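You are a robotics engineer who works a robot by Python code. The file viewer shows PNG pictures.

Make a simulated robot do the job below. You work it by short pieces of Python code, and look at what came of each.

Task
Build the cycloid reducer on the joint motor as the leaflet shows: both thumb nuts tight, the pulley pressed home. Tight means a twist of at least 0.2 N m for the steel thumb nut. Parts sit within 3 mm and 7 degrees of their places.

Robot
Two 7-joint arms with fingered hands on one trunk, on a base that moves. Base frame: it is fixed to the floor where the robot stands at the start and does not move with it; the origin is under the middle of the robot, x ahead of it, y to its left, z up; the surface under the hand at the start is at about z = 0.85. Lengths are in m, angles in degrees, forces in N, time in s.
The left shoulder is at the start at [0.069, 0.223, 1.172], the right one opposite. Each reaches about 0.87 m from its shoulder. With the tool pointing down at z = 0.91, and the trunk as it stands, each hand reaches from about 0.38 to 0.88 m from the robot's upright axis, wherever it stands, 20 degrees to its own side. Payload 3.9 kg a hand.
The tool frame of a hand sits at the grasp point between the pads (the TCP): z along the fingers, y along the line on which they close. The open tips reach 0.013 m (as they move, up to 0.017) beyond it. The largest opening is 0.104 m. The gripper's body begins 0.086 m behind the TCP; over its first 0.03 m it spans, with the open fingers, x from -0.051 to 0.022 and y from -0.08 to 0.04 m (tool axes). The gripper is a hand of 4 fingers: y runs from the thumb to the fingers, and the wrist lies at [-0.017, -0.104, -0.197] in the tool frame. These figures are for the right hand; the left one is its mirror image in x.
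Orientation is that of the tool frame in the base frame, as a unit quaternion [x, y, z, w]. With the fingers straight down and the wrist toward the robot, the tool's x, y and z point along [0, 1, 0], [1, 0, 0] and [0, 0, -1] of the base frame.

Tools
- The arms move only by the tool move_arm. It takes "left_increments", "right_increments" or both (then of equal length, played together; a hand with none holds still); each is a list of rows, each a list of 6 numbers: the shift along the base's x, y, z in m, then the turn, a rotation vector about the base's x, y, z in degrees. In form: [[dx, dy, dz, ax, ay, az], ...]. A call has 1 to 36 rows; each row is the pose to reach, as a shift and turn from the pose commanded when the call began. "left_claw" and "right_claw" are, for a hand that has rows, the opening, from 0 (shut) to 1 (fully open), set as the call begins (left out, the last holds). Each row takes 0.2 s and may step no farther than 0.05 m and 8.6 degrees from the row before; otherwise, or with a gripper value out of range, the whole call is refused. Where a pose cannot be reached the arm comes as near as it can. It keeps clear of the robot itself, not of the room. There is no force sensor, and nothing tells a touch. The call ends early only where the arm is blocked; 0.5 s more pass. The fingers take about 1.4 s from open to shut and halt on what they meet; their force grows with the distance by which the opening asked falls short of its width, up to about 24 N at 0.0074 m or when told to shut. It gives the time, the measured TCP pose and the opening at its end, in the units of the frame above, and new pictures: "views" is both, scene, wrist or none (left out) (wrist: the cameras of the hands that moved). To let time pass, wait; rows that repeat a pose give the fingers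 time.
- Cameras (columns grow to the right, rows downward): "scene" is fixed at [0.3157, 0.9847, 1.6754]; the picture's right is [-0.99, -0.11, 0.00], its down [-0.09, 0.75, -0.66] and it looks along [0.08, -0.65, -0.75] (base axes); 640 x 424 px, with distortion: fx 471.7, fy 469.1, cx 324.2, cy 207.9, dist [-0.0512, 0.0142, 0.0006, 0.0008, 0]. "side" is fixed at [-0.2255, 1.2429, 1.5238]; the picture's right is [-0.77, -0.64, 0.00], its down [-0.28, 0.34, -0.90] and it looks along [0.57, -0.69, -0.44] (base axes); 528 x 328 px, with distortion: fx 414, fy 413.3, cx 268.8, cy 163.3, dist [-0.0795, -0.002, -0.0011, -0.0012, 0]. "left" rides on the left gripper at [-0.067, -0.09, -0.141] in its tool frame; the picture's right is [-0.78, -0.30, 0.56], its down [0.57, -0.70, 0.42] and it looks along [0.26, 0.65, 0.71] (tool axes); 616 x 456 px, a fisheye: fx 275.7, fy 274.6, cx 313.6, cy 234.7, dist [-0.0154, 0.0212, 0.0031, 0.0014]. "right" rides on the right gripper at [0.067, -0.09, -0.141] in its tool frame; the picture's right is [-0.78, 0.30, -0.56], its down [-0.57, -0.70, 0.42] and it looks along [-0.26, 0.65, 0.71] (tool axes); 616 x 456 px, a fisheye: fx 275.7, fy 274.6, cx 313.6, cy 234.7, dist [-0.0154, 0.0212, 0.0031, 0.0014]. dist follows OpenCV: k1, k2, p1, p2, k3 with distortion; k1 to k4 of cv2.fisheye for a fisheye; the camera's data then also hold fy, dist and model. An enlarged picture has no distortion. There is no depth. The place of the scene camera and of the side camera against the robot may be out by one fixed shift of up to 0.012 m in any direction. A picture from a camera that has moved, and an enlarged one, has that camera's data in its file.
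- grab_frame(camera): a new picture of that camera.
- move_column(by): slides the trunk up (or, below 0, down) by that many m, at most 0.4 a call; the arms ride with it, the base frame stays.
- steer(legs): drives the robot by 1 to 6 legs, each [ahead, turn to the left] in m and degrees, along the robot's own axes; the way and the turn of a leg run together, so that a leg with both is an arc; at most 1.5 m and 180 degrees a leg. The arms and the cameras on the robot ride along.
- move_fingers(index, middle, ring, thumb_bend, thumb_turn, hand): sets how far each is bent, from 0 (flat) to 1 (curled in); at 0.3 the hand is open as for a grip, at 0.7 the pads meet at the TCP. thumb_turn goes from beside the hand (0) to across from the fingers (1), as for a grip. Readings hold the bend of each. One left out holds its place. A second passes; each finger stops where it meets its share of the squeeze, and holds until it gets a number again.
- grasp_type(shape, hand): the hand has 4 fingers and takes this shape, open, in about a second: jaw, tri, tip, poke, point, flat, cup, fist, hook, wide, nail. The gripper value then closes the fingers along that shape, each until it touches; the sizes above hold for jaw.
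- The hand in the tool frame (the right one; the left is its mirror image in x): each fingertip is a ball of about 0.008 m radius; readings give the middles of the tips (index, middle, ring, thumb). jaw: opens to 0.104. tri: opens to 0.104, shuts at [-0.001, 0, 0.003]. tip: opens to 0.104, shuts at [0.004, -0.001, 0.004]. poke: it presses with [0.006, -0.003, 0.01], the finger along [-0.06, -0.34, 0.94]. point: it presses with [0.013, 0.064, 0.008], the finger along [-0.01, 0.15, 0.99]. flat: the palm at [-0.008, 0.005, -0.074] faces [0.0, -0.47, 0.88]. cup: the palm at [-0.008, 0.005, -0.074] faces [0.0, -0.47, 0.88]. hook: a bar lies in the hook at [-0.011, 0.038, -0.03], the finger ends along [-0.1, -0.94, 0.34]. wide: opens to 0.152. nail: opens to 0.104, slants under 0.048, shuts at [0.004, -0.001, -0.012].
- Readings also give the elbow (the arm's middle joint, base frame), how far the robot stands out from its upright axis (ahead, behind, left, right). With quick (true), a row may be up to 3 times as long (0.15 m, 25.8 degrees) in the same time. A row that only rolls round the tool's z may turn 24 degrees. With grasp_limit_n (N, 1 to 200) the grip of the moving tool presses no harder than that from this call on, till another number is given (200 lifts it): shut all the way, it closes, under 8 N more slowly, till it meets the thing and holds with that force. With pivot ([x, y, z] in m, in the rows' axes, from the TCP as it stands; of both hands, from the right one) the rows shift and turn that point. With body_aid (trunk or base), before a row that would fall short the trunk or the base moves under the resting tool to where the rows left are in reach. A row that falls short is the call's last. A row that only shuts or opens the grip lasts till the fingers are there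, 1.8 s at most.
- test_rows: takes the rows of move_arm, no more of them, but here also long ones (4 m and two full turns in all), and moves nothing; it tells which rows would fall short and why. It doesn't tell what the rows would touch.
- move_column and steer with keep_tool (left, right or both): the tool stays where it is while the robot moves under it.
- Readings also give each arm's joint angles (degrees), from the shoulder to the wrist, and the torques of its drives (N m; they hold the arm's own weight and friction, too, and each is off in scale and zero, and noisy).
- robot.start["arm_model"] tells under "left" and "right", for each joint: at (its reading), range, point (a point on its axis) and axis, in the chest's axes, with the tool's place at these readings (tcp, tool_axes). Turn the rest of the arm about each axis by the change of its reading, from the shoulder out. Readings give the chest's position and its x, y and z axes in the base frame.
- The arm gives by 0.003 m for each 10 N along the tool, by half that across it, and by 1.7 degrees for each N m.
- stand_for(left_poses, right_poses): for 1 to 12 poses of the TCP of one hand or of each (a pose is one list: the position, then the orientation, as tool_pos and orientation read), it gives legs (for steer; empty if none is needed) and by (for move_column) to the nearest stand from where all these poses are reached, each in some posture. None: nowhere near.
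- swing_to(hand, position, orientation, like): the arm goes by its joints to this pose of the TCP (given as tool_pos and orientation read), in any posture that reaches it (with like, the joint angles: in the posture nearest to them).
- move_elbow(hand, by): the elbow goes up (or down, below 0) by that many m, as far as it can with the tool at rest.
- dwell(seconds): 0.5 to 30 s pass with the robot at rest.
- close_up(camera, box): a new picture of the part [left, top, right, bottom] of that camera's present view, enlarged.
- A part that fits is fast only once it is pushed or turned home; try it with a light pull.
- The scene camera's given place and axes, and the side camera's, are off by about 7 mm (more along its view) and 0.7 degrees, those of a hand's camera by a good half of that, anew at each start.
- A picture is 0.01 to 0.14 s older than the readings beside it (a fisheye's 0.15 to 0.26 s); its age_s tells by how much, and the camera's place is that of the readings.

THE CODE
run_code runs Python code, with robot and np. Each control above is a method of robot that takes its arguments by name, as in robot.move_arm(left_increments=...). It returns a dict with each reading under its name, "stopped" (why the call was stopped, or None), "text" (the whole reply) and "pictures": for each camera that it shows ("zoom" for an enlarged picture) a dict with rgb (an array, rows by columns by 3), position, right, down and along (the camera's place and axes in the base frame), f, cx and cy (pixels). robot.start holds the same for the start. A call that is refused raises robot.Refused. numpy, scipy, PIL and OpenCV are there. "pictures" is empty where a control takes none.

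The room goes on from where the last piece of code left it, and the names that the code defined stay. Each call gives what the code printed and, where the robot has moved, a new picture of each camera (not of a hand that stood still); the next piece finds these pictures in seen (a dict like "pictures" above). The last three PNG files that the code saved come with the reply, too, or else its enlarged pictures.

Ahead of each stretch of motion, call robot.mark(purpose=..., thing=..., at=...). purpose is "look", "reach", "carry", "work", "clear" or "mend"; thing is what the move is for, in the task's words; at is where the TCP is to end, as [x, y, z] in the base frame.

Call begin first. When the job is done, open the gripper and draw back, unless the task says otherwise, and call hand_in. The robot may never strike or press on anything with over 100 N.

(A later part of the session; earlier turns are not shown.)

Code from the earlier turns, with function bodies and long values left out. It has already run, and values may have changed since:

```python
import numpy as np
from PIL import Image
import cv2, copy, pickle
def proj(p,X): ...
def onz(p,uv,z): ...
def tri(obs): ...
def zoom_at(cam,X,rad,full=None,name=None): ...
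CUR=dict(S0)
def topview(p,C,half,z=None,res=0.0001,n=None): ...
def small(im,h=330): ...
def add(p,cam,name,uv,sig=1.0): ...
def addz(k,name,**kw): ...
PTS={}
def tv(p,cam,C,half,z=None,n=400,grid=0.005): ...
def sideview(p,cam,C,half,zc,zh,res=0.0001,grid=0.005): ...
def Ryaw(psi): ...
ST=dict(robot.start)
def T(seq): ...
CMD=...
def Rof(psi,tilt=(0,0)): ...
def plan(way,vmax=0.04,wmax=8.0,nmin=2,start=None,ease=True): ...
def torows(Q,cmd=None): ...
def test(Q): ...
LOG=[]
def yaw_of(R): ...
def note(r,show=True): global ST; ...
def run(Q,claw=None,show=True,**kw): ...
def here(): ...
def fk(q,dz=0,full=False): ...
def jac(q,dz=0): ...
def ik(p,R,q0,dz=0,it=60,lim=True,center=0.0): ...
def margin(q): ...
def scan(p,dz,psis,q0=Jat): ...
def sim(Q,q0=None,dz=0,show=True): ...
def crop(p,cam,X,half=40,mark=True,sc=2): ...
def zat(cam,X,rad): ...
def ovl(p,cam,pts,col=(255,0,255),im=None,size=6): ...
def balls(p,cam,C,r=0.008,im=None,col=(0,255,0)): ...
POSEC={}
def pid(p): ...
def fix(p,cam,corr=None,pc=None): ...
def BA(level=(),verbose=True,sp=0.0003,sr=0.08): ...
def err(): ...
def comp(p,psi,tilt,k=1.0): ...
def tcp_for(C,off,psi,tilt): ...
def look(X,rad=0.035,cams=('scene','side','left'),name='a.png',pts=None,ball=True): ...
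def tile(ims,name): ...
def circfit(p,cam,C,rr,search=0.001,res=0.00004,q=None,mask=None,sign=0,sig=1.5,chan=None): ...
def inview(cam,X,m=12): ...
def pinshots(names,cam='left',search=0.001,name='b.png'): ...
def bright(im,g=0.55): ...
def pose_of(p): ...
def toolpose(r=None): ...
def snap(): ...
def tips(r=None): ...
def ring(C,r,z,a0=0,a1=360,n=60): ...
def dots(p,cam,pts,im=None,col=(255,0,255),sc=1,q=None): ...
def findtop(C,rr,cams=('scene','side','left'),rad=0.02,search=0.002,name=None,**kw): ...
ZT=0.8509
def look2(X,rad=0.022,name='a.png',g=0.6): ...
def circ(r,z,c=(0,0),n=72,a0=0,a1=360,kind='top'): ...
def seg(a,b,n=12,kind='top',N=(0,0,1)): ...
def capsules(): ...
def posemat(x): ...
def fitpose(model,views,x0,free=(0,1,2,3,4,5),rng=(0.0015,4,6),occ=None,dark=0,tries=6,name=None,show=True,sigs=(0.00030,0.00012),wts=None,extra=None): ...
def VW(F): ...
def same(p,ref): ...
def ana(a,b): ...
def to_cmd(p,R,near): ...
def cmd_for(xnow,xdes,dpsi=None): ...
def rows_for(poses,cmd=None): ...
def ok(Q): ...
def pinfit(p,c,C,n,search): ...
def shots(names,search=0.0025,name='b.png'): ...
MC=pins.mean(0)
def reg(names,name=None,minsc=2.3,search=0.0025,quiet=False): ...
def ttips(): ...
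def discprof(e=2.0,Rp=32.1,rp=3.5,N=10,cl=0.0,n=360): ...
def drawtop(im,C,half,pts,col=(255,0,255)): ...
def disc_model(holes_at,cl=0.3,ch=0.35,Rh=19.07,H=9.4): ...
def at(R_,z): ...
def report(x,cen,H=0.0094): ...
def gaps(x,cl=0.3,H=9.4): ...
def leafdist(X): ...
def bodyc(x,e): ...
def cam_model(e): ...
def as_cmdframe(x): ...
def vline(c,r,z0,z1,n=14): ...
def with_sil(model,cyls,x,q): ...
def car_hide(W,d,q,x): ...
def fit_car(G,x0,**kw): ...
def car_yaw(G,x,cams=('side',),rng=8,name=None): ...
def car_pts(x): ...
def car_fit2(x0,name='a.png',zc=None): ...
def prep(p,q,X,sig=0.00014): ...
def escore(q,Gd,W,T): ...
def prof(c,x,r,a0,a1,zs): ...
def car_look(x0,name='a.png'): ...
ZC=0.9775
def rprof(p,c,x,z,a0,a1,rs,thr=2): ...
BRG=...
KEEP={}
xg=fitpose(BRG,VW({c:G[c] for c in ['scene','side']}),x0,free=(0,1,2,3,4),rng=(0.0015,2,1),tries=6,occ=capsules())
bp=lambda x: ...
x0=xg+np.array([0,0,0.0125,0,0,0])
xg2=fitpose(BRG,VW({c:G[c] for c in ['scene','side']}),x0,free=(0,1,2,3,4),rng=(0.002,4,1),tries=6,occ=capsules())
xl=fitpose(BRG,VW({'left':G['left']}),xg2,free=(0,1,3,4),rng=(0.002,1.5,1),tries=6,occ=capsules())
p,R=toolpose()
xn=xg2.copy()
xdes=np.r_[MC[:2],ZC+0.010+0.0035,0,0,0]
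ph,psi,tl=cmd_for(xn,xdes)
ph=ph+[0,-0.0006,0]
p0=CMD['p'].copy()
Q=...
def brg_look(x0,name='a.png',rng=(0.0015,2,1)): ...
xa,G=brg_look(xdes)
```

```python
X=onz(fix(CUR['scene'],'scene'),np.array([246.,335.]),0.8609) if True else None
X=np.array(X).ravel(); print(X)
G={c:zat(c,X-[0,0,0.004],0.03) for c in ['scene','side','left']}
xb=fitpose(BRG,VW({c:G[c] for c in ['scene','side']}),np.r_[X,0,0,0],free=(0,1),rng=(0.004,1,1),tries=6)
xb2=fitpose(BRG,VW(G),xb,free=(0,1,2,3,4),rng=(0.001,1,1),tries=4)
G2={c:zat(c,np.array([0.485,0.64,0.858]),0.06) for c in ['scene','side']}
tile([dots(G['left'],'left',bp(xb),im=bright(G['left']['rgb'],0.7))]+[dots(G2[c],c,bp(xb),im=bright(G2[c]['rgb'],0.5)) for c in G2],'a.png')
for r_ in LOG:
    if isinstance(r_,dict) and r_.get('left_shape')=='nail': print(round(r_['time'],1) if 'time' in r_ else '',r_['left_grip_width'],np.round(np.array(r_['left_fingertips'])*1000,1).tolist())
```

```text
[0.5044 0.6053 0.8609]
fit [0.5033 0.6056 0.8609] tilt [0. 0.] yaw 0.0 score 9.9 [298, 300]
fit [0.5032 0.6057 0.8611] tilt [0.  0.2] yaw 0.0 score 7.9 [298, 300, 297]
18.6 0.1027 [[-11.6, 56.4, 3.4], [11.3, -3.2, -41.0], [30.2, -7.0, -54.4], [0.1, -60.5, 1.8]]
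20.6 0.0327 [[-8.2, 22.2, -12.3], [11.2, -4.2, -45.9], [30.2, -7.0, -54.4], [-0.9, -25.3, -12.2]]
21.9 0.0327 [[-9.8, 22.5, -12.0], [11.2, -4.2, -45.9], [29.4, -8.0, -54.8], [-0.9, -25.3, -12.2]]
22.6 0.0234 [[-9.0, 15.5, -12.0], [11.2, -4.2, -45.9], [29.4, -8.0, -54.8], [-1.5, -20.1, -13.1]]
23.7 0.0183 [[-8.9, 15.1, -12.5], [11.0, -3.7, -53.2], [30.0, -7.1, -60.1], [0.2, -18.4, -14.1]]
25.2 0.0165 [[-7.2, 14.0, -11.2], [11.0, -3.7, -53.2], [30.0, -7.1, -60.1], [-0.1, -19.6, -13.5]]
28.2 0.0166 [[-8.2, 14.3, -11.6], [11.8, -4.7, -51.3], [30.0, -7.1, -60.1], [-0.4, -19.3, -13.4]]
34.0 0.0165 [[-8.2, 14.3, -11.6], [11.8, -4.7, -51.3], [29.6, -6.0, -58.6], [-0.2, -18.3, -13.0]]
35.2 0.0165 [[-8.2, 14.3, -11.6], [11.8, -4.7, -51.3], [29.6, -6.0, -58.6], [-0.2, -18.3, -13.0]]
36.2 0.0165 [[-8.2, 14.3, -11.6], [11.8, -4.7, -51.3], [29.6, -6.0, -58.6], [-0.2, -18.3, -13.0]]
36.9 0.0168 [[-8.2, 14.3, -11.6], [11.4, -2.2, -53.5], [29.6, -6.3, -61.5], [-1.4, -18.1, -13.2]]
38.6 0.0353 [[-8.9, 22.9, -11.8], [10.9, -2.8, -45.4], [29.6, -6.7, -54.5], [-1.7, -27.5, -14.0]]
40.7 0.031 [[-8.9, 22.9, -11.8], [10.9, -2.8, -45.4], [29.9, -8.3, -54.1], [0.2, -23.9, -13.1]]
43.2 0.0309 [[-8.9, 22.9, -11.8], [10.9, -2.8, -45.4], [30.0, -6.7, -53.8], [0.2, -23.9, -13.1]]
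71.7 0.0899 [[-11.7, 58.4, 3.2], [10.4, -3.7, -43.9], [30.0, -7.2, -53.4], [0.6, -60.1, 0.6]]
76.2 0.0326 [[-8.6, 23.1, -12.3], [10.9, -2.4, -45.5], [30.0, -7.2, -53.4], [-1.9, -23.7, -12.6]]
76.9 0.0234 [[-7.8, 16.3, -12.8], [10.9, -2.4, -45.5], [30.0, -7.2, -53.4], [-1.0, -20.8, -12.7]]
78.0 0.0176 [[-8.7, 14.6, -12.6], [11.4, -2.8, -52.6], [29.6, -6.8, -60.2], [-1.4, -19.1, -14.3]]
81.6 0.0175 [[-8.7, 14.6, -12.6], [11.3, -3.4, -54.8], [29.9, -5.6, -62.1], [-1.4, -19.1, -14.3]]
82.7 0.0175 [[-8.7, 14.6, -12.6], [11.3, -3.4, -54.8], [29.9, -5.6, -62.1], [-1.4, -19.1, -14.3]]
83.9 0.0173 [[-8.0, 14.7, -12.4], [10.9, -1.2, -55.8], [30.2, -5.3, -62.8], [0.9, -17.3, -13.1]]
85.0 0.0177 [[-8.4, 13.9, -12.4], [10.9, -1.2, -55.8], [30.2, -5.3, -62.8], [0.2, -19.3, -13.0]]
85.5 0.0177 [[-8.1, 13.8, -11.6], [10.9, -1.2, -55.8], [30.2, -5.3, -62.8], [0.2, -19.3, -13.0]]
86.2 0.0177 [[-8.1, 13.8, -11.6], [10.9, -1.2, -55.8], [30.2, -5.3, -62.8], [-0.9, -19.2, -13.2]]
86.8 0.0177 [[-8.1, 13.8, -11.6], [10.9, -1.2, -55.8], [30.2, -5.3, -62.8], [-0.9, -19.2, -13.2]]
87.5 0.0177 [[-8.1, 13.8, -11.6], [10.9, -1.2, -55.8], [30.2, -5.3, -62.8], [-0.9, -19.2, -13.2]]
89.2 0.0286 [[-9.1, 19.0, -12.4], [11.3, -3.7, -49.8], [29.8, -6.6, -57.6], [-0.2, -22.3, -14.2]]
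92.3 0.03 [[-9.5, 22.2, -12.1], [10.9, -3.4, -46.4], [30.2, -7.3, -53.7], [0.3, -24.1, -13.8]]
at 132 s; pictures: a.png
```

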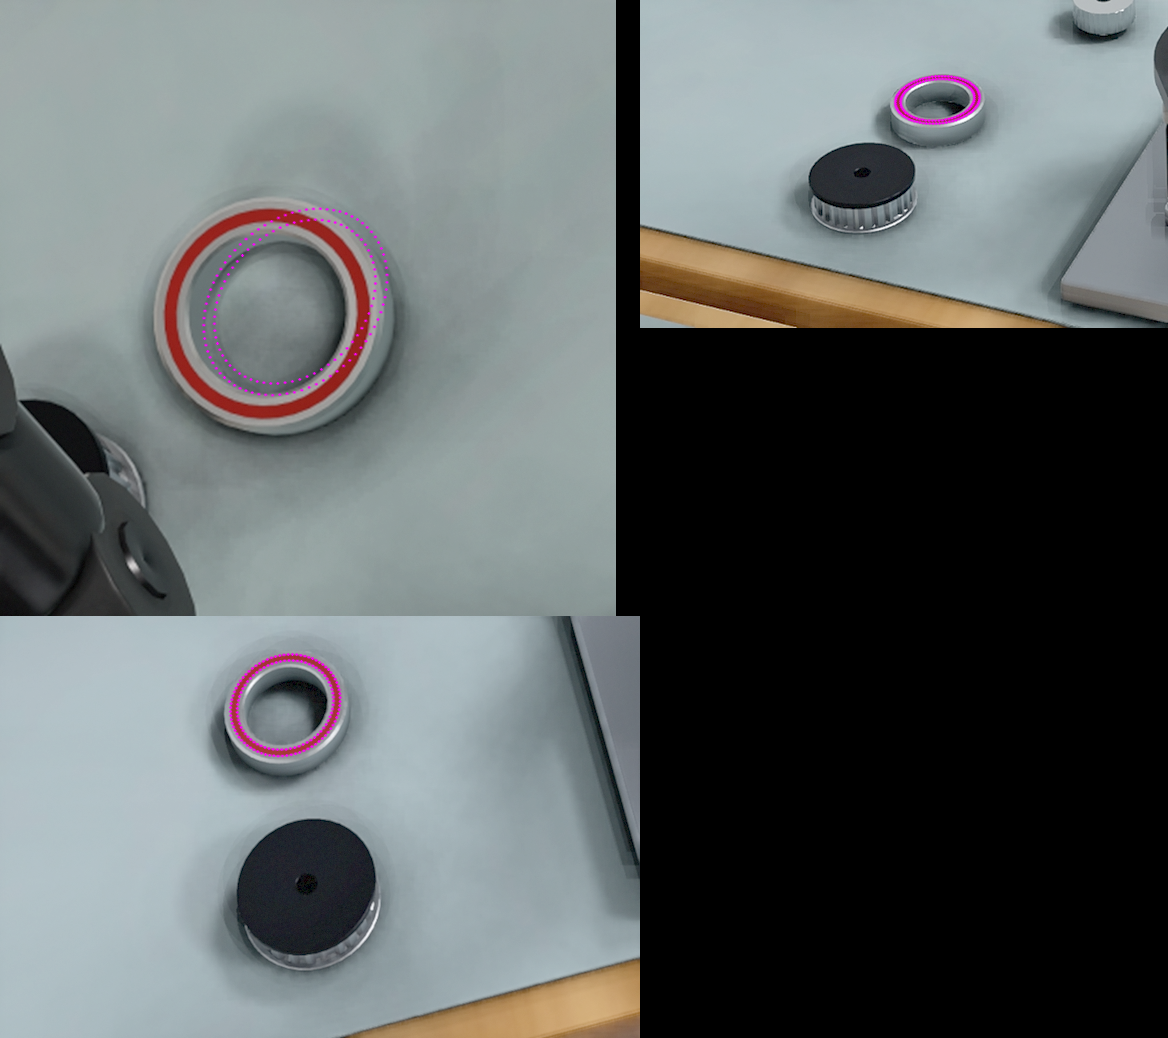

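```python
G={c:zat(c,xb[:3]-[0,0,0.004],0.03) for c in ['left','scene','side']}
print([G[c].get('age_s') for c in G])
xb2=fitpose(BRG,VW({c:G[c] for c in ['scene','side']}),xb,free=(0,1,2,3,4),rng=(0.002,2,1),tries=4)
tile([cv2.resize(dots(G[c],c,bp(xb2),im=bright(G[c]['rgb'],0.7)),None,fx=0.6,fy=0.6,interpolation=cv2.INTER_AREA) for c in G],'a.png')
```

```text
[0.185, 0.026, 0.041]
fit [0.5032 0.6057 0.8612] tilt [0.  0.2] yaw 0.0 score 10.2 [298, 300]
at 132 s; pictures: a.png
```

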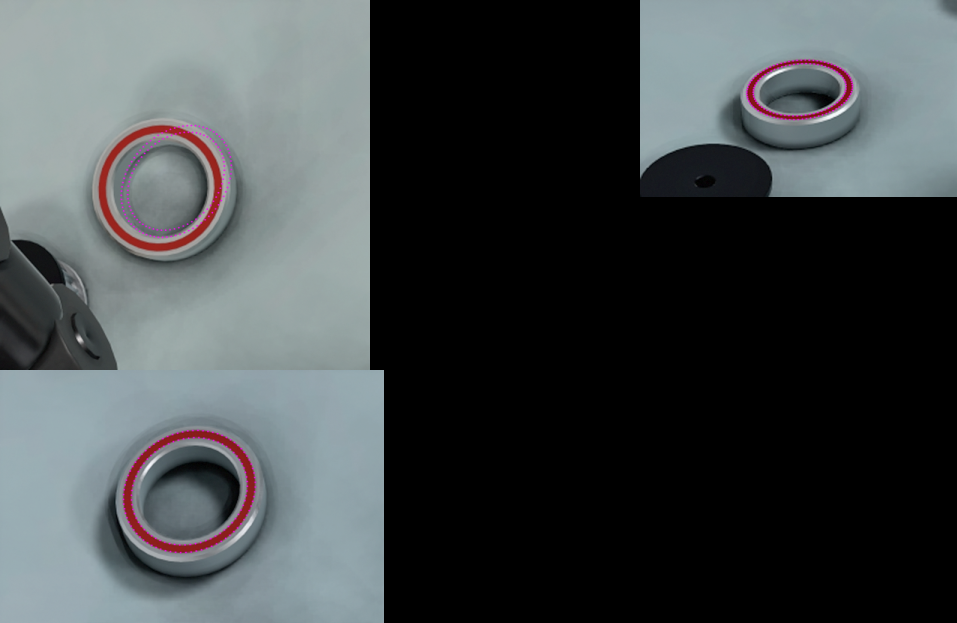

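```python
psi=30.0; tl=np.array([0.,0.])
NOFFB=np.array([-0.0050,-0.0018,-0.0122])
pg=tcp_for(np.r_[xb2[:2],ZT+0.0062],NOFFB,psi,tl)-[0,0.001,0]
p0=CMD['p'].copy()
Q=plan([(p0+[0.035,0.006,0.006],18),(p0+[0.095,0.02,-0.005],25,tl),(pg+[-0.004,-0.001,0.075],29,tl),(pg+[0,0,0.022],psi,tl)],vmax=0.032)
print(pg,np.round(Q[:,:4],3).tolist())
assert ok(np.r_[Q,[np.r_[pg,psi,tl]]])
robot.mark(purpose="mend",thing="bearing",at=[float(v) for v in pg])
note(robot.grasp_type(shape='nail',hand='left'),False)
r=run(Q,claw=0.45,grasp_limit_n=6)
snap()
print(np.array(ST['left_fingertips'])*1000)
G={c:zat(c,xb2[:3]-[0,0,0.004],0.032) for c in ['left','scene','side']}
xb=fitpose(BRG,VW({c:G[c] for c in ['scene','side']}),xb2,free=(0,1),rng=(0.002,2,1),tries=4,occ=capsules())
xl=fitpose(BRG,VW({'left':G['left']}),xb,free=(0,1),rng=(0.003,1,1),tries=4,occ=capsules())
p,R=toolpose(); print('in tool',(xl[:3]-p)@R*1000)
F=look2(xb[:3]+[0,0,0.01],rad=0.05)
print(tips())
```

```text
[0.5023 0.61   0.8449] [[0.383, 0.573, 0.998, 16.204], [0.409, 0.578, 1.0, 18.665], [0.44, 0.584, 0.996, 22.24], [0.468, 0.593, 0.985, 25.625], [0.486, 0.602, 0.961, 27.454], [0.496, 0.608, 0.931, 28.645], [0.501, 0.61, 0.9, 29.508], [0.502, 0.61, 0.878, 29.898], [0.502, 0.61, 0.867, 30.0]]
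10 rows: every row is in reach
t 136.0 pos [0.5016, 0.6111, 0.8646] err mm [-0.7  1.1 -2.3] rot err [-0.3   0.17 -0.57] w 0.0465 stopped None
tool [0.5022 0.6125 0.8658] yaw 29.53 err mm [-0.   2.5 -1.1] yaw -0.47 tilt [0.1  0.03]
[[-10.2  30.1 -10.8]
 [ 11.3  -3.4 -45.5]
 [ 29.7  -6.9 -53.5]
 [  0.8 -33.  -13.1]]
fit [0.5032 0.6056 0.8612] tilt [0.  0.2] yaw 0.0 score 7.5 [258, 300]
fit [0.5024 0.6049 0.8612] tilt [0.  0.2] yaw 0.0 score 8.7 [292]
in tool [-6.6756 -3.5973  4.6053]
[[0.5335 0.6184 0.8765]
 [0.4938 0.6207 0.9113]
 [0.4817 0.635  0.9193]
 [0.4731 0.5969 0.8789]]
at 136 s; pictures: scene, left, side, a.png
```

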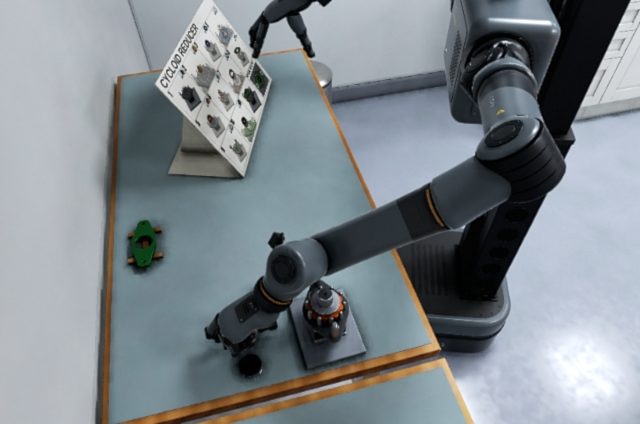

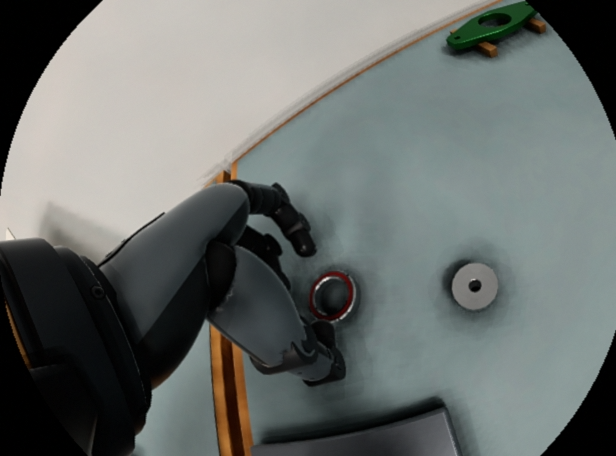

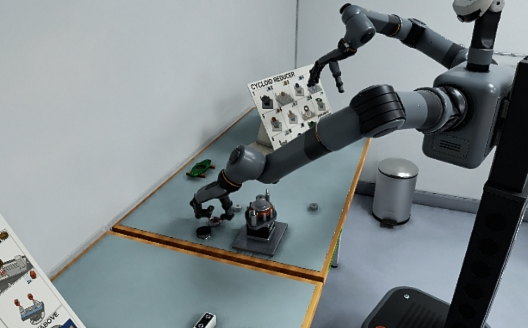

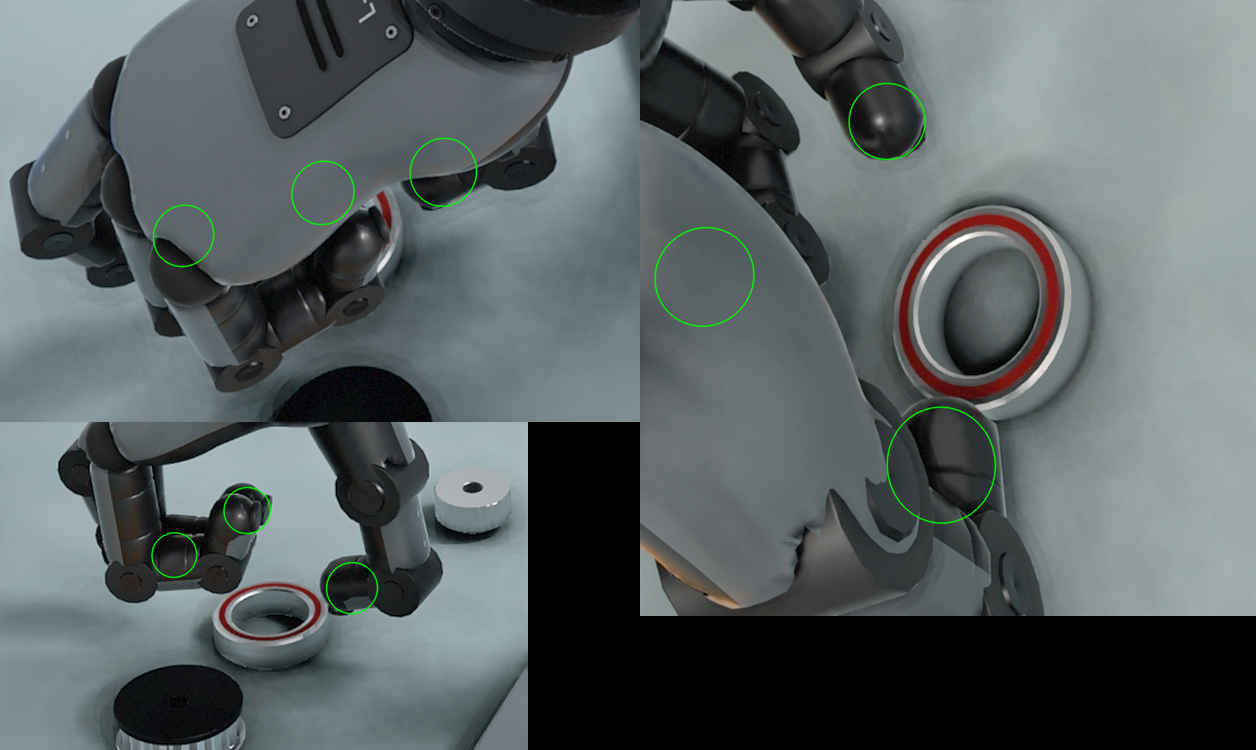

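```python
KEEP['pulley_l2']=zat('left',np.array([0.48,0.665,0.862]),0.04)
KEEP['nutB_l2']=zat('left',PTS['nutB']-[0,0,0.005],0.022)
pg=pg+np.array([-0.0008,-0.0027,0.0006])
Q=plan([(pg+[0,0,0.012],psi,tl),(pg,psi,tl)],vmax=0.009)
r=run(Q)
r=run([Q[-1]],claw=0.0,grasp_limit_n=7)
snap()
print(np.array(ST['left_fingertips'])*1000)
G={c:zat(c,xb[:3]-[0,0,0.003],0.036) for c in ['scene','side','left']}
xg=fitpose(BRG,VW({c:G[c] for c in ['side']}),xb,free=(0,2,3,4),rng=(0.002,3,1),tries=6,occ=capsules())
xl=fitpose(BRG,VW({'left':G['left']}),xb,free=(0,1,3,4),rng=(0.003,3,1),tries=6,occ=capsules())
p,R=toolpose(); print('in tool',(xl[:3]-p)@R*1000)
tile([dots(G[c],c,bp(xl if c=='left' else xg),im=bright(G[c]['rgb'],0.7)) for c in ['side','left']],'a.png')
```

```text
t 137.1 pos [0.5016, 0.6085, 0.8457] err mm [0.1 1.2 0.2] rot err [-0.2   0.11 -0.57] w 0.0465 stopped None
t 137.8 pos [0.5002, 0.6078, 0.8454] err mm [-1.3  0.5 -0.1] rot err [-0.2   0.11 -0.57] w 0.0366 stopped None
tool [0.5014 0.6092 0.8458] yaw 29.58 err mm [-0.   1.9  0.3] yaw -0.42 tilt [-0.03 -0.06]
[[ -9.1  22.7 -11.8]
 [ 11.3  -3.4 -45.5]
 [ 29.7  -6.9 -53.5]
 [  0.  -26.6 -13.3]]
fit [0.5026 0.6056 0.8614] tilt [0.2 0.3] yaw 0.0 score 8.0 [278]
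fit [0.5023 0.6046 0.8612] tilt [-0.  -0.2] yaw 0.0 score 9.6 [279]
in tool [ -4.4339  -1.5012 -15.3912]
at 138 s; pictures: scene, left, side, a.png
```

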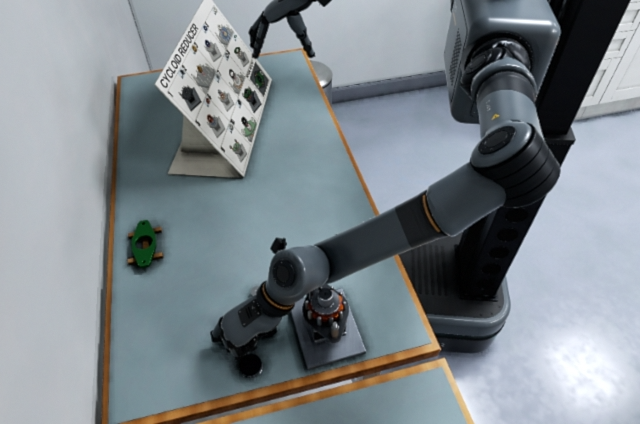

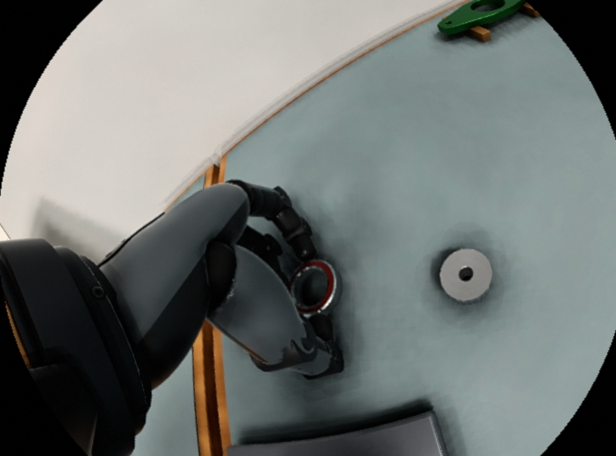

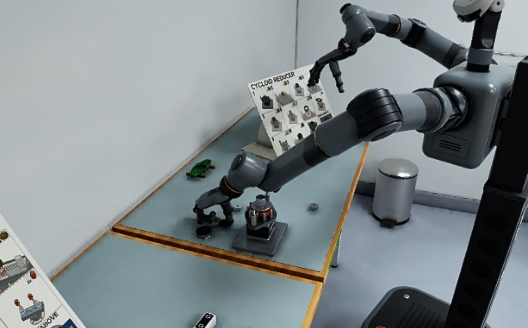

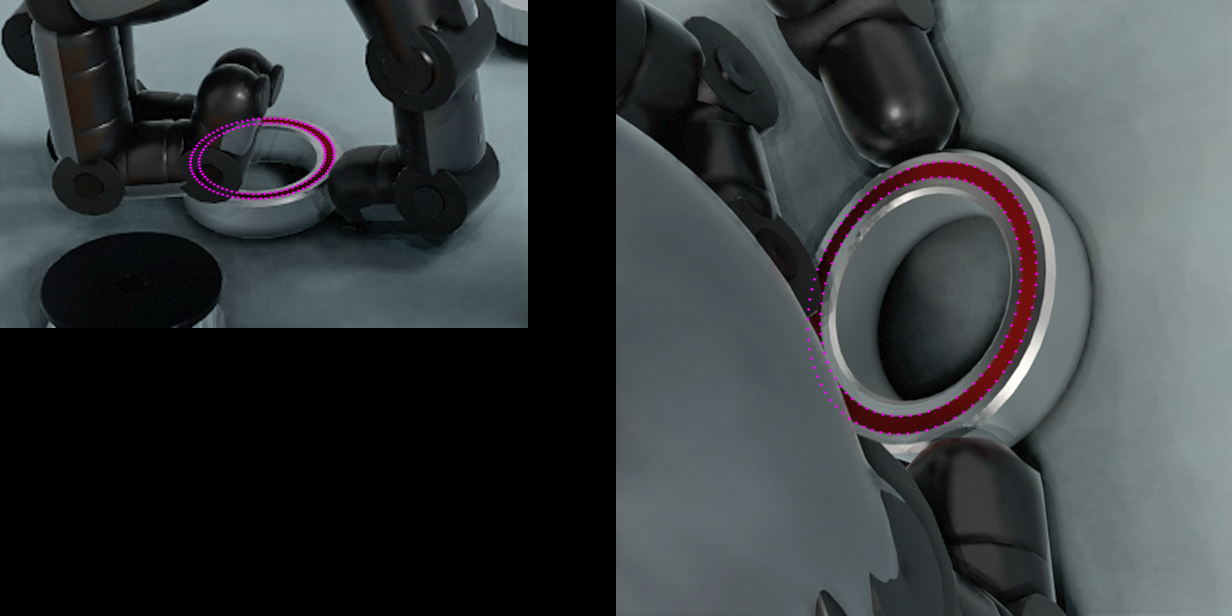

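```python
def intool(x):
    p,R=toolpose(); n=posemat(x)[:,2]@R; return (x[:3]-p)@R*1000, np.degrees([n[0],n[1]])
def fromtool(t,n):
    p,R=toolpose(); nn=R@np.r_[np.radians(n),-1]; nn/=np.linalg.norm(nn); return np.r_[p+R@t/1000,np.degrees(-nn[1]),np.degrees(nn[0]),0]
t0,n0=intool(xl); print(t0,n0)
def brg_hand(t0,n0,name='a.png'):
    x0=fromtool(t0,n0); Gl=zat('left',x0[:3]-[0,0,0.003],0.03); key=pid(CUR['left']); sv=POSEC.pop(key,None)
    q=fix(Gl,'left'); x=fitpose(BRG,[(Gl,q)],x0,free=(0,1,3,4),rng=(0.0012,5,1),tries=6,occ=capsules(),show=False,sigs=(0.0003,0.0001))
    t,n=intool(x); p,R=toolpose(); d=(x[:3]-q['position'])@R; d/=np.linalg.norm(d)
    s=-((t-t0)[:2]@d[:2])/(d[:2]@d[:2]); print('in tool',np.round(t,2),'as pure slide',np.round(t+s*d-t0,2),'tilt',np.round(n,1))
    im=dots(Gl,None,bp(x),im=bright(Gl['rgb'],0.7),q=q)
    if sv is not None: POSEC[key]=sv
    return t+s*d,n,im
p0=CMD['p'].copy()
r=run([np.r_[p0+[0,0,dz],psi,tl] for dz in (0.003,0.007,0.011)])
snap(); print(np.array(ST['left_fingertips'])*1000)
t1,n1,im1=brg_hand(t0,n0)
Zs=zat('side',xb[:3]+[0,0,0.007],0.036)
tile([bright(Zs['rgb'],0.6),im1],'a.png')
```

```text
[ -4.4339  -1.5012 -15.3912] [ 0.0683 -0.1563]
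t 138.9 pos [0.5014, 0.6086, 0.8551] err mm [-0.1  1.3 -1.4] rot err [-0.3   0.17 -0.57] w 0.0316 stopped None
tool [0.5006 0.6079 0.8553] yaw 29.54 err mm [-0.8  0.6 -1.2] yaw -0.46 tilt [0.09 0.02]
[[ -8.8  21.9 -11.7]
 [ 11.   -3.  -54.1]
 [ 29.2  -7.4 -62.1]
 [  0.1 -25.3 -13.3]]
in tool [ -4.28  -1.39 -15.39] as pure slide [ 0.04 -0.03 -0.22] tilt [ 0.4 -0.1]
at 139 s; pictures: scene, left, side, a.png
```

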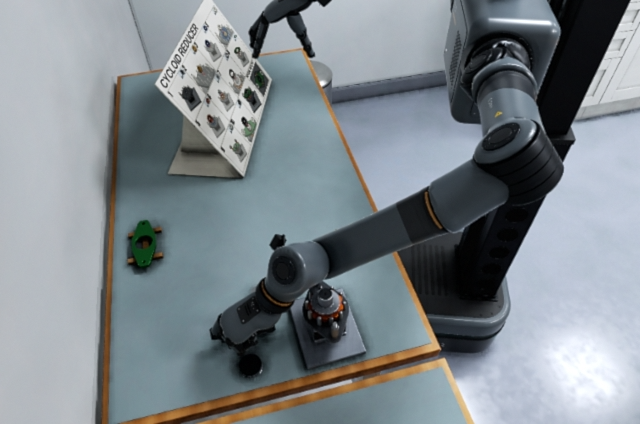

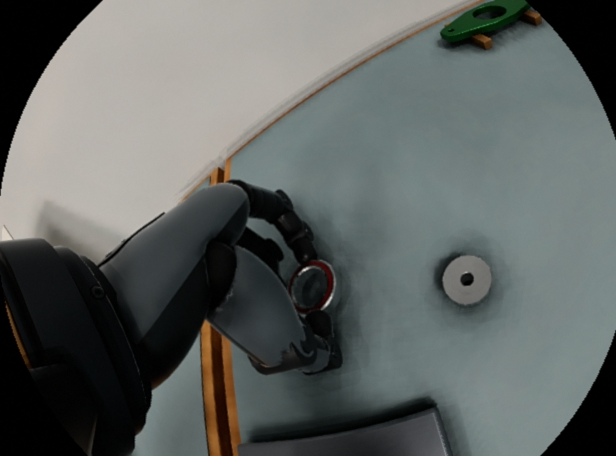

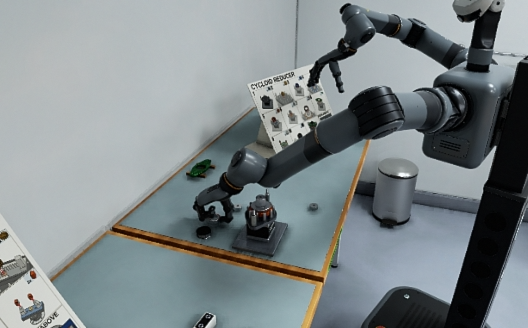

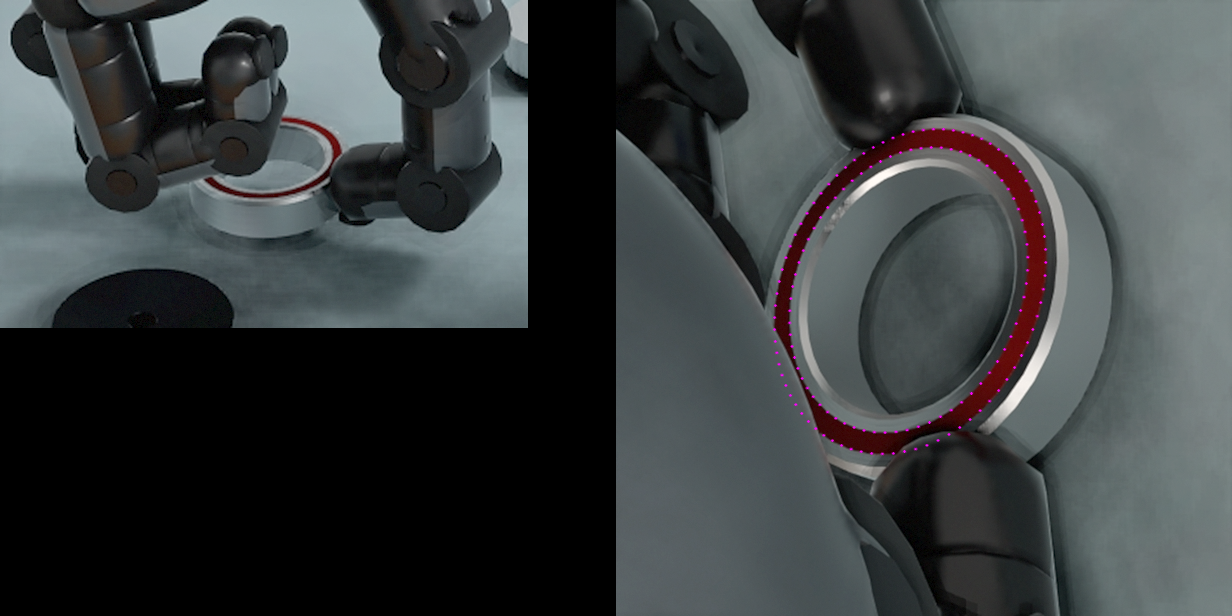

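```python
x0=fromtool(t1,n1)+np.r_[0.0008,0.001,0,0,0,0]
Zs=zat('side',x0[:3]+[-0.012,-0.004,-0.003],0.026); qs=fix(Zs,'side')
xs=fitpose(BRG,[(Zs,qs)],x0,free=(0,2),rng=(0.002,1,1),tries=6)
p,R=toolpose(); tp=tips()+(xs[:3]-fromtool(t1,n1)[:3]); print(tp[[0,3]]-xs[:3])
im=dots(Zs,'side',bp(xs),im=bright(Zs['rgb'],0.5)); 
u=(tp[3]-xs[:3])[:2]; u/=np.linalg.norm(u)
for dz,col in ((0,0),(-0.002,1)):
    c=xs[:3]+np.r_[u*0.0262,dz]; uv=proj(qs,c)[0]; rr=np.linalg.norm(proj(qs,c+0.0081*qs['right'])[0]-uv)
    cv2.circle(im,(int(uv[0]),int(uv[1])),int(rr),(0,255,0) if col else (255,255,0),1)
Image.fromarray(cv2.resize(im,None,fx=2,fy=2,interpolation=cv2.INTER_CUBIC)).save('a.png')
```

```text
fit [0.5047 0.6043 0.8699] tilt [-0.3 -0.2] yaw 0.0 score 7.7 [300]
[[ 0.0226  0.0077 -0.004 ]
 [-0.0229 -0.0078 -0.0023]]
at 139 s; pictures: a.png
```

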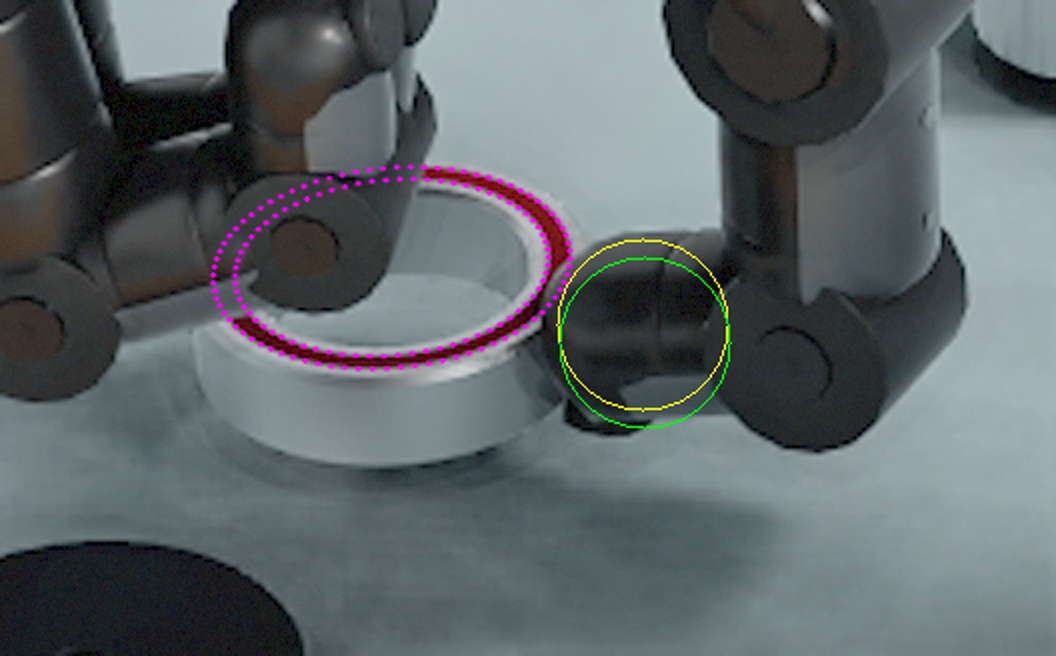

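```python
note(robot.dwell(seconds=1.5),False)
snap(); print(np.array(ST['left_fingertips'])*1000)
t2,n2,im2=brg_hand(t0,n0)
Zs2=zat('side',x0[:3]+[-0.012,-0.004,-0.003],0.026)
tile([bright(Zs['rgb'],0.5),bright(Zs2['rgb'],0.5)],'a.png')
```

```text
tool [0.5006 0.6078 0.8552] yaw 29.53 err mm [-0.8  0.5 -1.3] yaw -0.47 tilt [0.11 0.02]
[[ -8.8  21.9 -11.7]
 [ 10.5  -3.4 -56.6]
 [ 30.4  -5.2 -64.3]
 [  0.1 -25.3 -13.3]]
in tool [ -4.    -1.39 -15.39] as pure slide [ 0.22 -0.17 -0.42] tilt [ 0.4 -0.2]
at 140 s; pictures: scene, side, a.png
```

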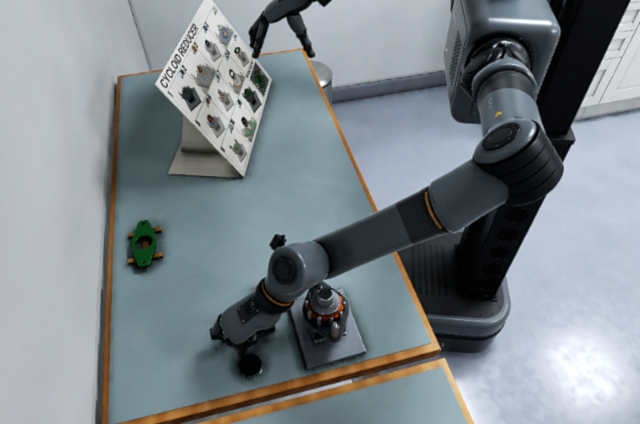

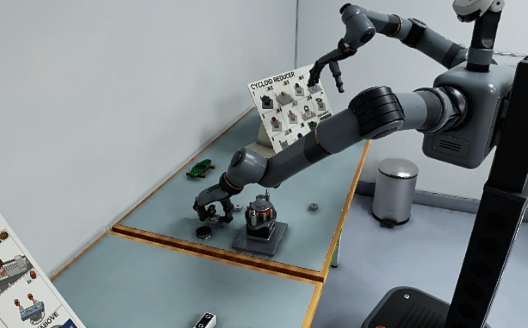

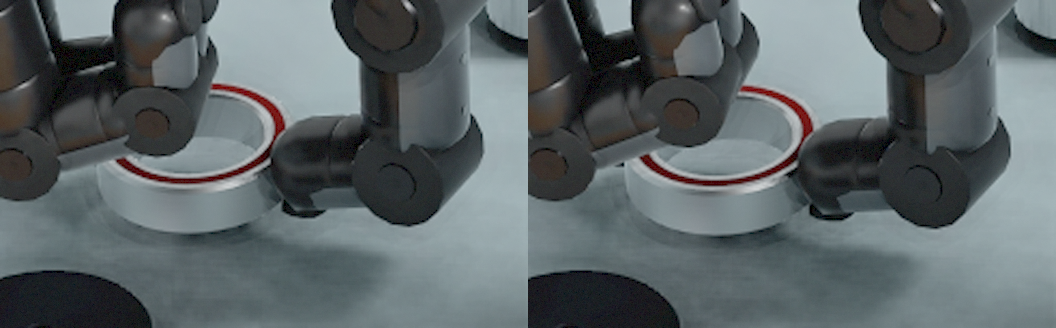

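```python
offb=np.array([-0.0042,-0.0014,-0.0155])
xdes=np.r_[MC[:2],ZC+0.010+0.003,0,0,0]
tl=np.array([0.,0.])
ph=tcp_for(xdes[:3],offb,psi-0.3,tl)-np.array([-0.0008,0.0022,-0.0005]); print(ph)
p0=CMD['p'].copy()
Q=plan([(p0+[-0.002,0,0.04],psi),([0.482,0.601,0.955],psi,tl),([0.435,0.590,0.987],psi,tl),(ph+[0.004,0.001,0.011],psi,tl),(ph,psi,tl)],vmax=0.024)
print(np.round(Q[:,:3],3).tolist())
assert ok(Q)
robot.mark(purpose="carry",thing="bearing",at=[float(v) for v in ph-[0,0,0.025]])
r=run(Q)
snap()
print(np.array(ST['left_fingertips'])*1000)
t3,n3,im3=brg_hand(t0,n0)
reg(['pin0','pin1','pin2','pin3','pin4','stud1','nutA','nutB'],search=0.0028)
xa,G=brg_look(xdes)
```

```text
[0.3596 0.5744 0.9755]
[[0.501, 0.607, 0.868], [0.5, 0.607, 0.888], [0.497, 0.607, 0.912], [0.491, 0.604, 0.935], [0.481, 0.601, 0.956], [0.466, 0.597, 0.973], [0.446, 0.592, 0.985], [0.423, 0.587, 0.987], [0.399, 0.583, 0.987], [0.376, 0.578, 0.987], [0.362, 0.575, 0.984], [0.36, 0.574, 0.976]]
12 rows: every row is in reach
t 143.3 pos [0.3589, 0.5753, 0.9753] err mm [-0.7  0.9 -0.2] rot err [-0.3   0.17 -0.57] w 0.032 stopped None
tool [0.3594 0.576  0.9748] yaw 29.52 err mm [-0.3  1.7 -0.7] yaw -0.48 tilt [ 0.06 -0.07]
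[[ -8.8  21.9 -11.7]
 [ 10.5  -3.4 -56.6]
 [ 30.4  -5.2 -64.3]
 [  0.1 -25.3 -13.3]]
in tool [ -3.91  -1.34 -15.39] as pure slide [ 0.26 -0.19 -0.54] tilt [ 0.4 -0.1]
pin0 [-1.22 -1.59] s 3.8 | pin1 [-1.09 -1.57] s 3.6 | pin2 [-0.99 -1.67] s 3.0 | pin3 [-0.8  -1.96] s 3.0 | pin4 [-1.64 -0.83] s 1.4 | stud1 [-1.46 -1.4 ] s 3.5 | nutA [-0.89 -0.3 ] s 4.5 | nutB [-1.67 -1.26] s 4.1 | 
reg [0.04 0.05 0.03] [0.76 0.9  1.68] res [0.5 0.1 0.7 1.  0.5 0.3 0.3]
top [ 2.86 -1.32 40.32] tilt 0.5 low side 11 bottom [ 2.76 -1.34 30.32]
top [ 1.14  0.57 42.41] tilt 0.7 low side 154 bottom [ 1.25  0.52 32.41]
top [ 1.25  0.82 42.1 ] tilt 0.5 low side 161 bottom [ 1.33  0.8  32.1 ]
at 143 s; pictures: scene, left, side, a.png
```

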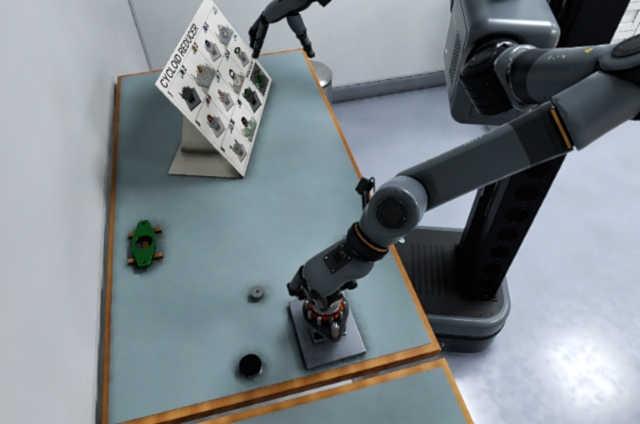

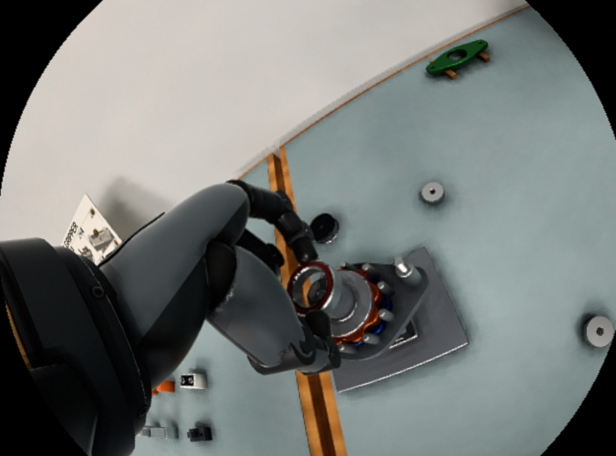

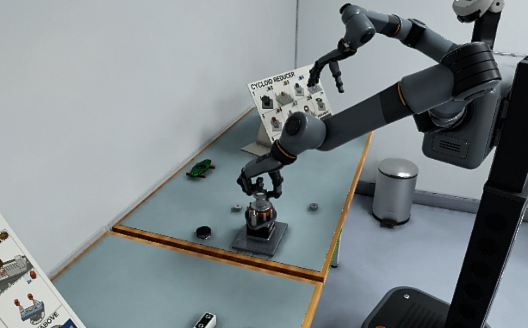

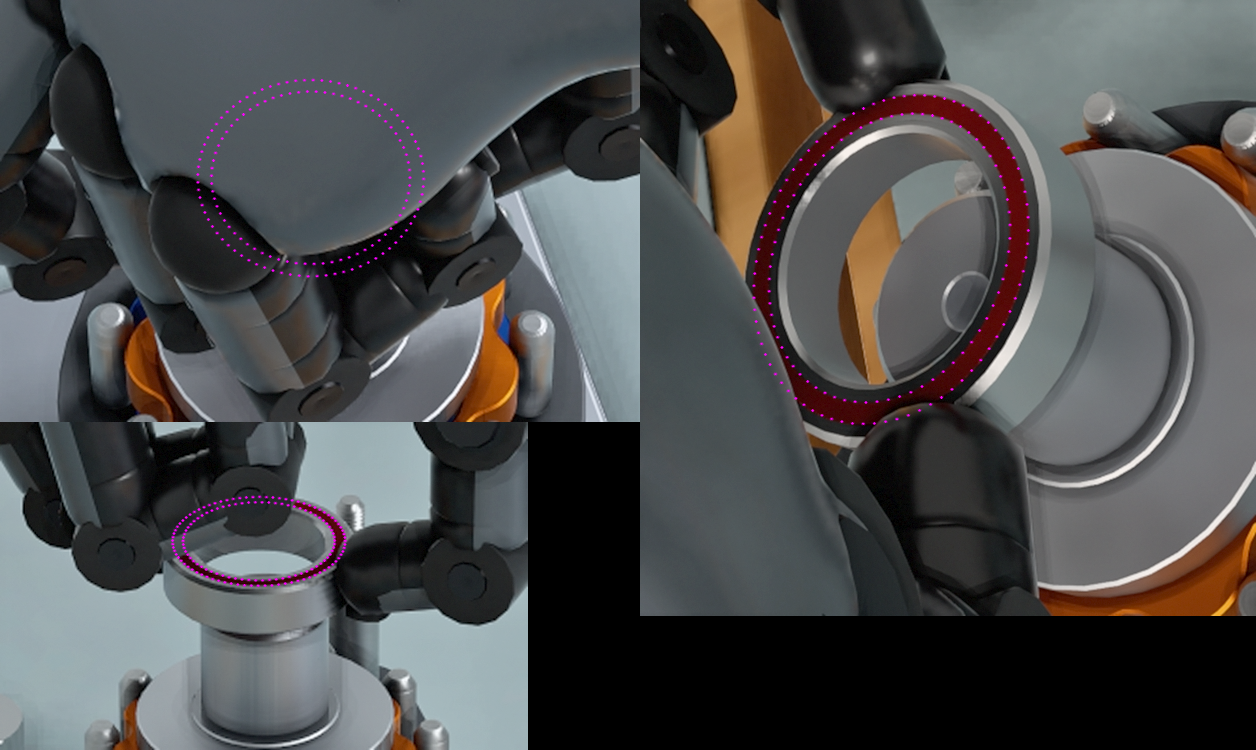

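```python
def carrier_now(x0=None):
    x0=np.r_[MC[:2],ZC,0,0,0] if x0 is None else x0
    Gc={c:zat(c,np.r_[MC[:2],0.960],0.03) for c in ['side','left']}
    mod=[circ(24.5,-24.15,n=120),circ(25,-24.7,n=120,kind='near'),circ(14.4,-23.6,n=50,kind='near')]
    xs=fitpose(with_sil([],[vline((0,0),12.5,-9,-21,30)],x0,fix(Gc['side'],'side')),VW({'side':Gc['side']}),x0,free=(0,),rng=(0.001,1,1),tries=3)
    xc_=fitpose(mod[:2],VW(Gc),x0,free=(0,1),rng=(0.001,1,1),tries=4,occ=capsules(),name='a.png')
    rs=fix(Gc['side'],'side')['right']; print('lateral: boss %.2f flange %.2f'%((xs[:3]-x0[:3])@rs*1000,(xc_[:3]-x0[:3])@rs*1000),np.round((xc_[:2]-MC[:2])*1000,2)); return xc_
xcar=carrier_now()
qs=fix(G['side'],'side'); xs=fitpose(with_sil(BRG[:2],[vline((0,0),18.5,-1.5,-9,20)],xa,qs),VW({'side':G['side']}),xa,free=(0,2),rng=(0.001,1,1),tries=4,occ=capsules()); print('bearing lateral %.2f'%((xs[:3]-np.r_[MC[:2],0])@qs['right']*1000))
```

```text
fit [0.3602 0.5722 0.9775] tilt [0. 0.] yaw 0.0 score 5.5 [60]
fit [0.3599 0.5722 0.9775] tilt [0. 0.] yaw 0.0 score 7.5 [177, 147]
lateral: boss -0.38 flange -0.15 [ 0.22 -0.03]
fit [0.3609 0.5731 0.9916] tilt [-0.2 -0.5] yaw 0.0 score 9.5 [168]
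bearing lateral 3.70
at 143 s; pictures: a.png
```

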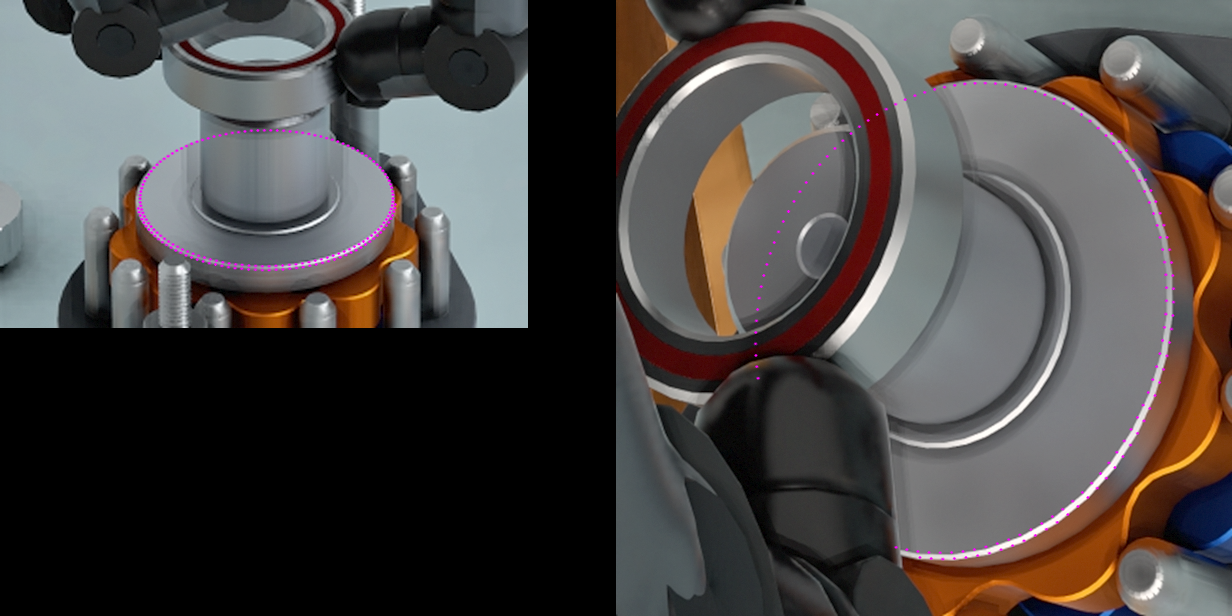

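```python
BC=MC[:2]+[0.00025,0.00005]
p0=CMD['p'].copy()
r=run([np.r_[p0+[-0.0007,-0.0005,-0.002],psi,tl],np.r_[p0+[-0.0010,-0.00075,-0.0036],psi,tl]])
snap()
reg(['pin0','pin1','pin2','pin3','stud1','nutA','nutB'],search=0.0028)
def brg_look(x0,name='a.png',rng=(0.0012,1.5,1)):
    G={c:zat(c,x0[:3]-[0,0,0.009],0.03) for c in ['side','left']}
    for cams in (['left'],['side','left']):
        xa=fitpose(BRG[:2]+BRG[3:4],VW({c:G[c] for c in cams}),x0,free=(0,1,2,3,4),rng=rng,tries=5,occ=capsules(),show=False,sigs=(0.00025,0.0001)); report(xa,BC,0.010)
    tile([dots(G[c],c,bp(xa),im=bright(G[c]['rgb'],0.7)) for c in G],name); return xa,G
xa,G=brg_look(np.r_[BC,0.988,0,0,0])
```

```text
t 143.9 pos [0.3583, 0.5742, 0.9721] err mm [-0.3  0.6  0.2] rot err [-0.3   0.17 -0.57] w 0.032 stopped None
tool [0.3591 0.5753 0.9712] yaw 29.60 err mm [ 0.4  1.6 -0.7] yaw -0.40 tilt [ 0.07 -0.12]
pin0 [-0.51 -1.17] s 3.6 | pin1 [-0.34 -1.2 ] s 3.6 | pin2 [-0.22 -1.37] s 3.1 | pin3 [ 2.25 -2.64] s 2.1 | stud1 [-0.77 -0.92] s 3.6 | nutA [0.33 0.24] s 4.5 | nutB [-0.77 -0.56] s 4.2 | 
reg [ 0.03  0.12 -0.07] [0.08 0.36 1.78] res [0.5 0.2 0.5 0.8 0.1 0.2]
top [-0.08 -0.66 38.92] tilt 0.5 low side 153 bottom [ 0.   -0.7  28.92]
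top [-0.04 -0.49 38.58] tilt 1.6 low side 161 bottom [ 0.22 -0.58 28.58]
at 144 s; pictures: scene, left, side, a.png
```

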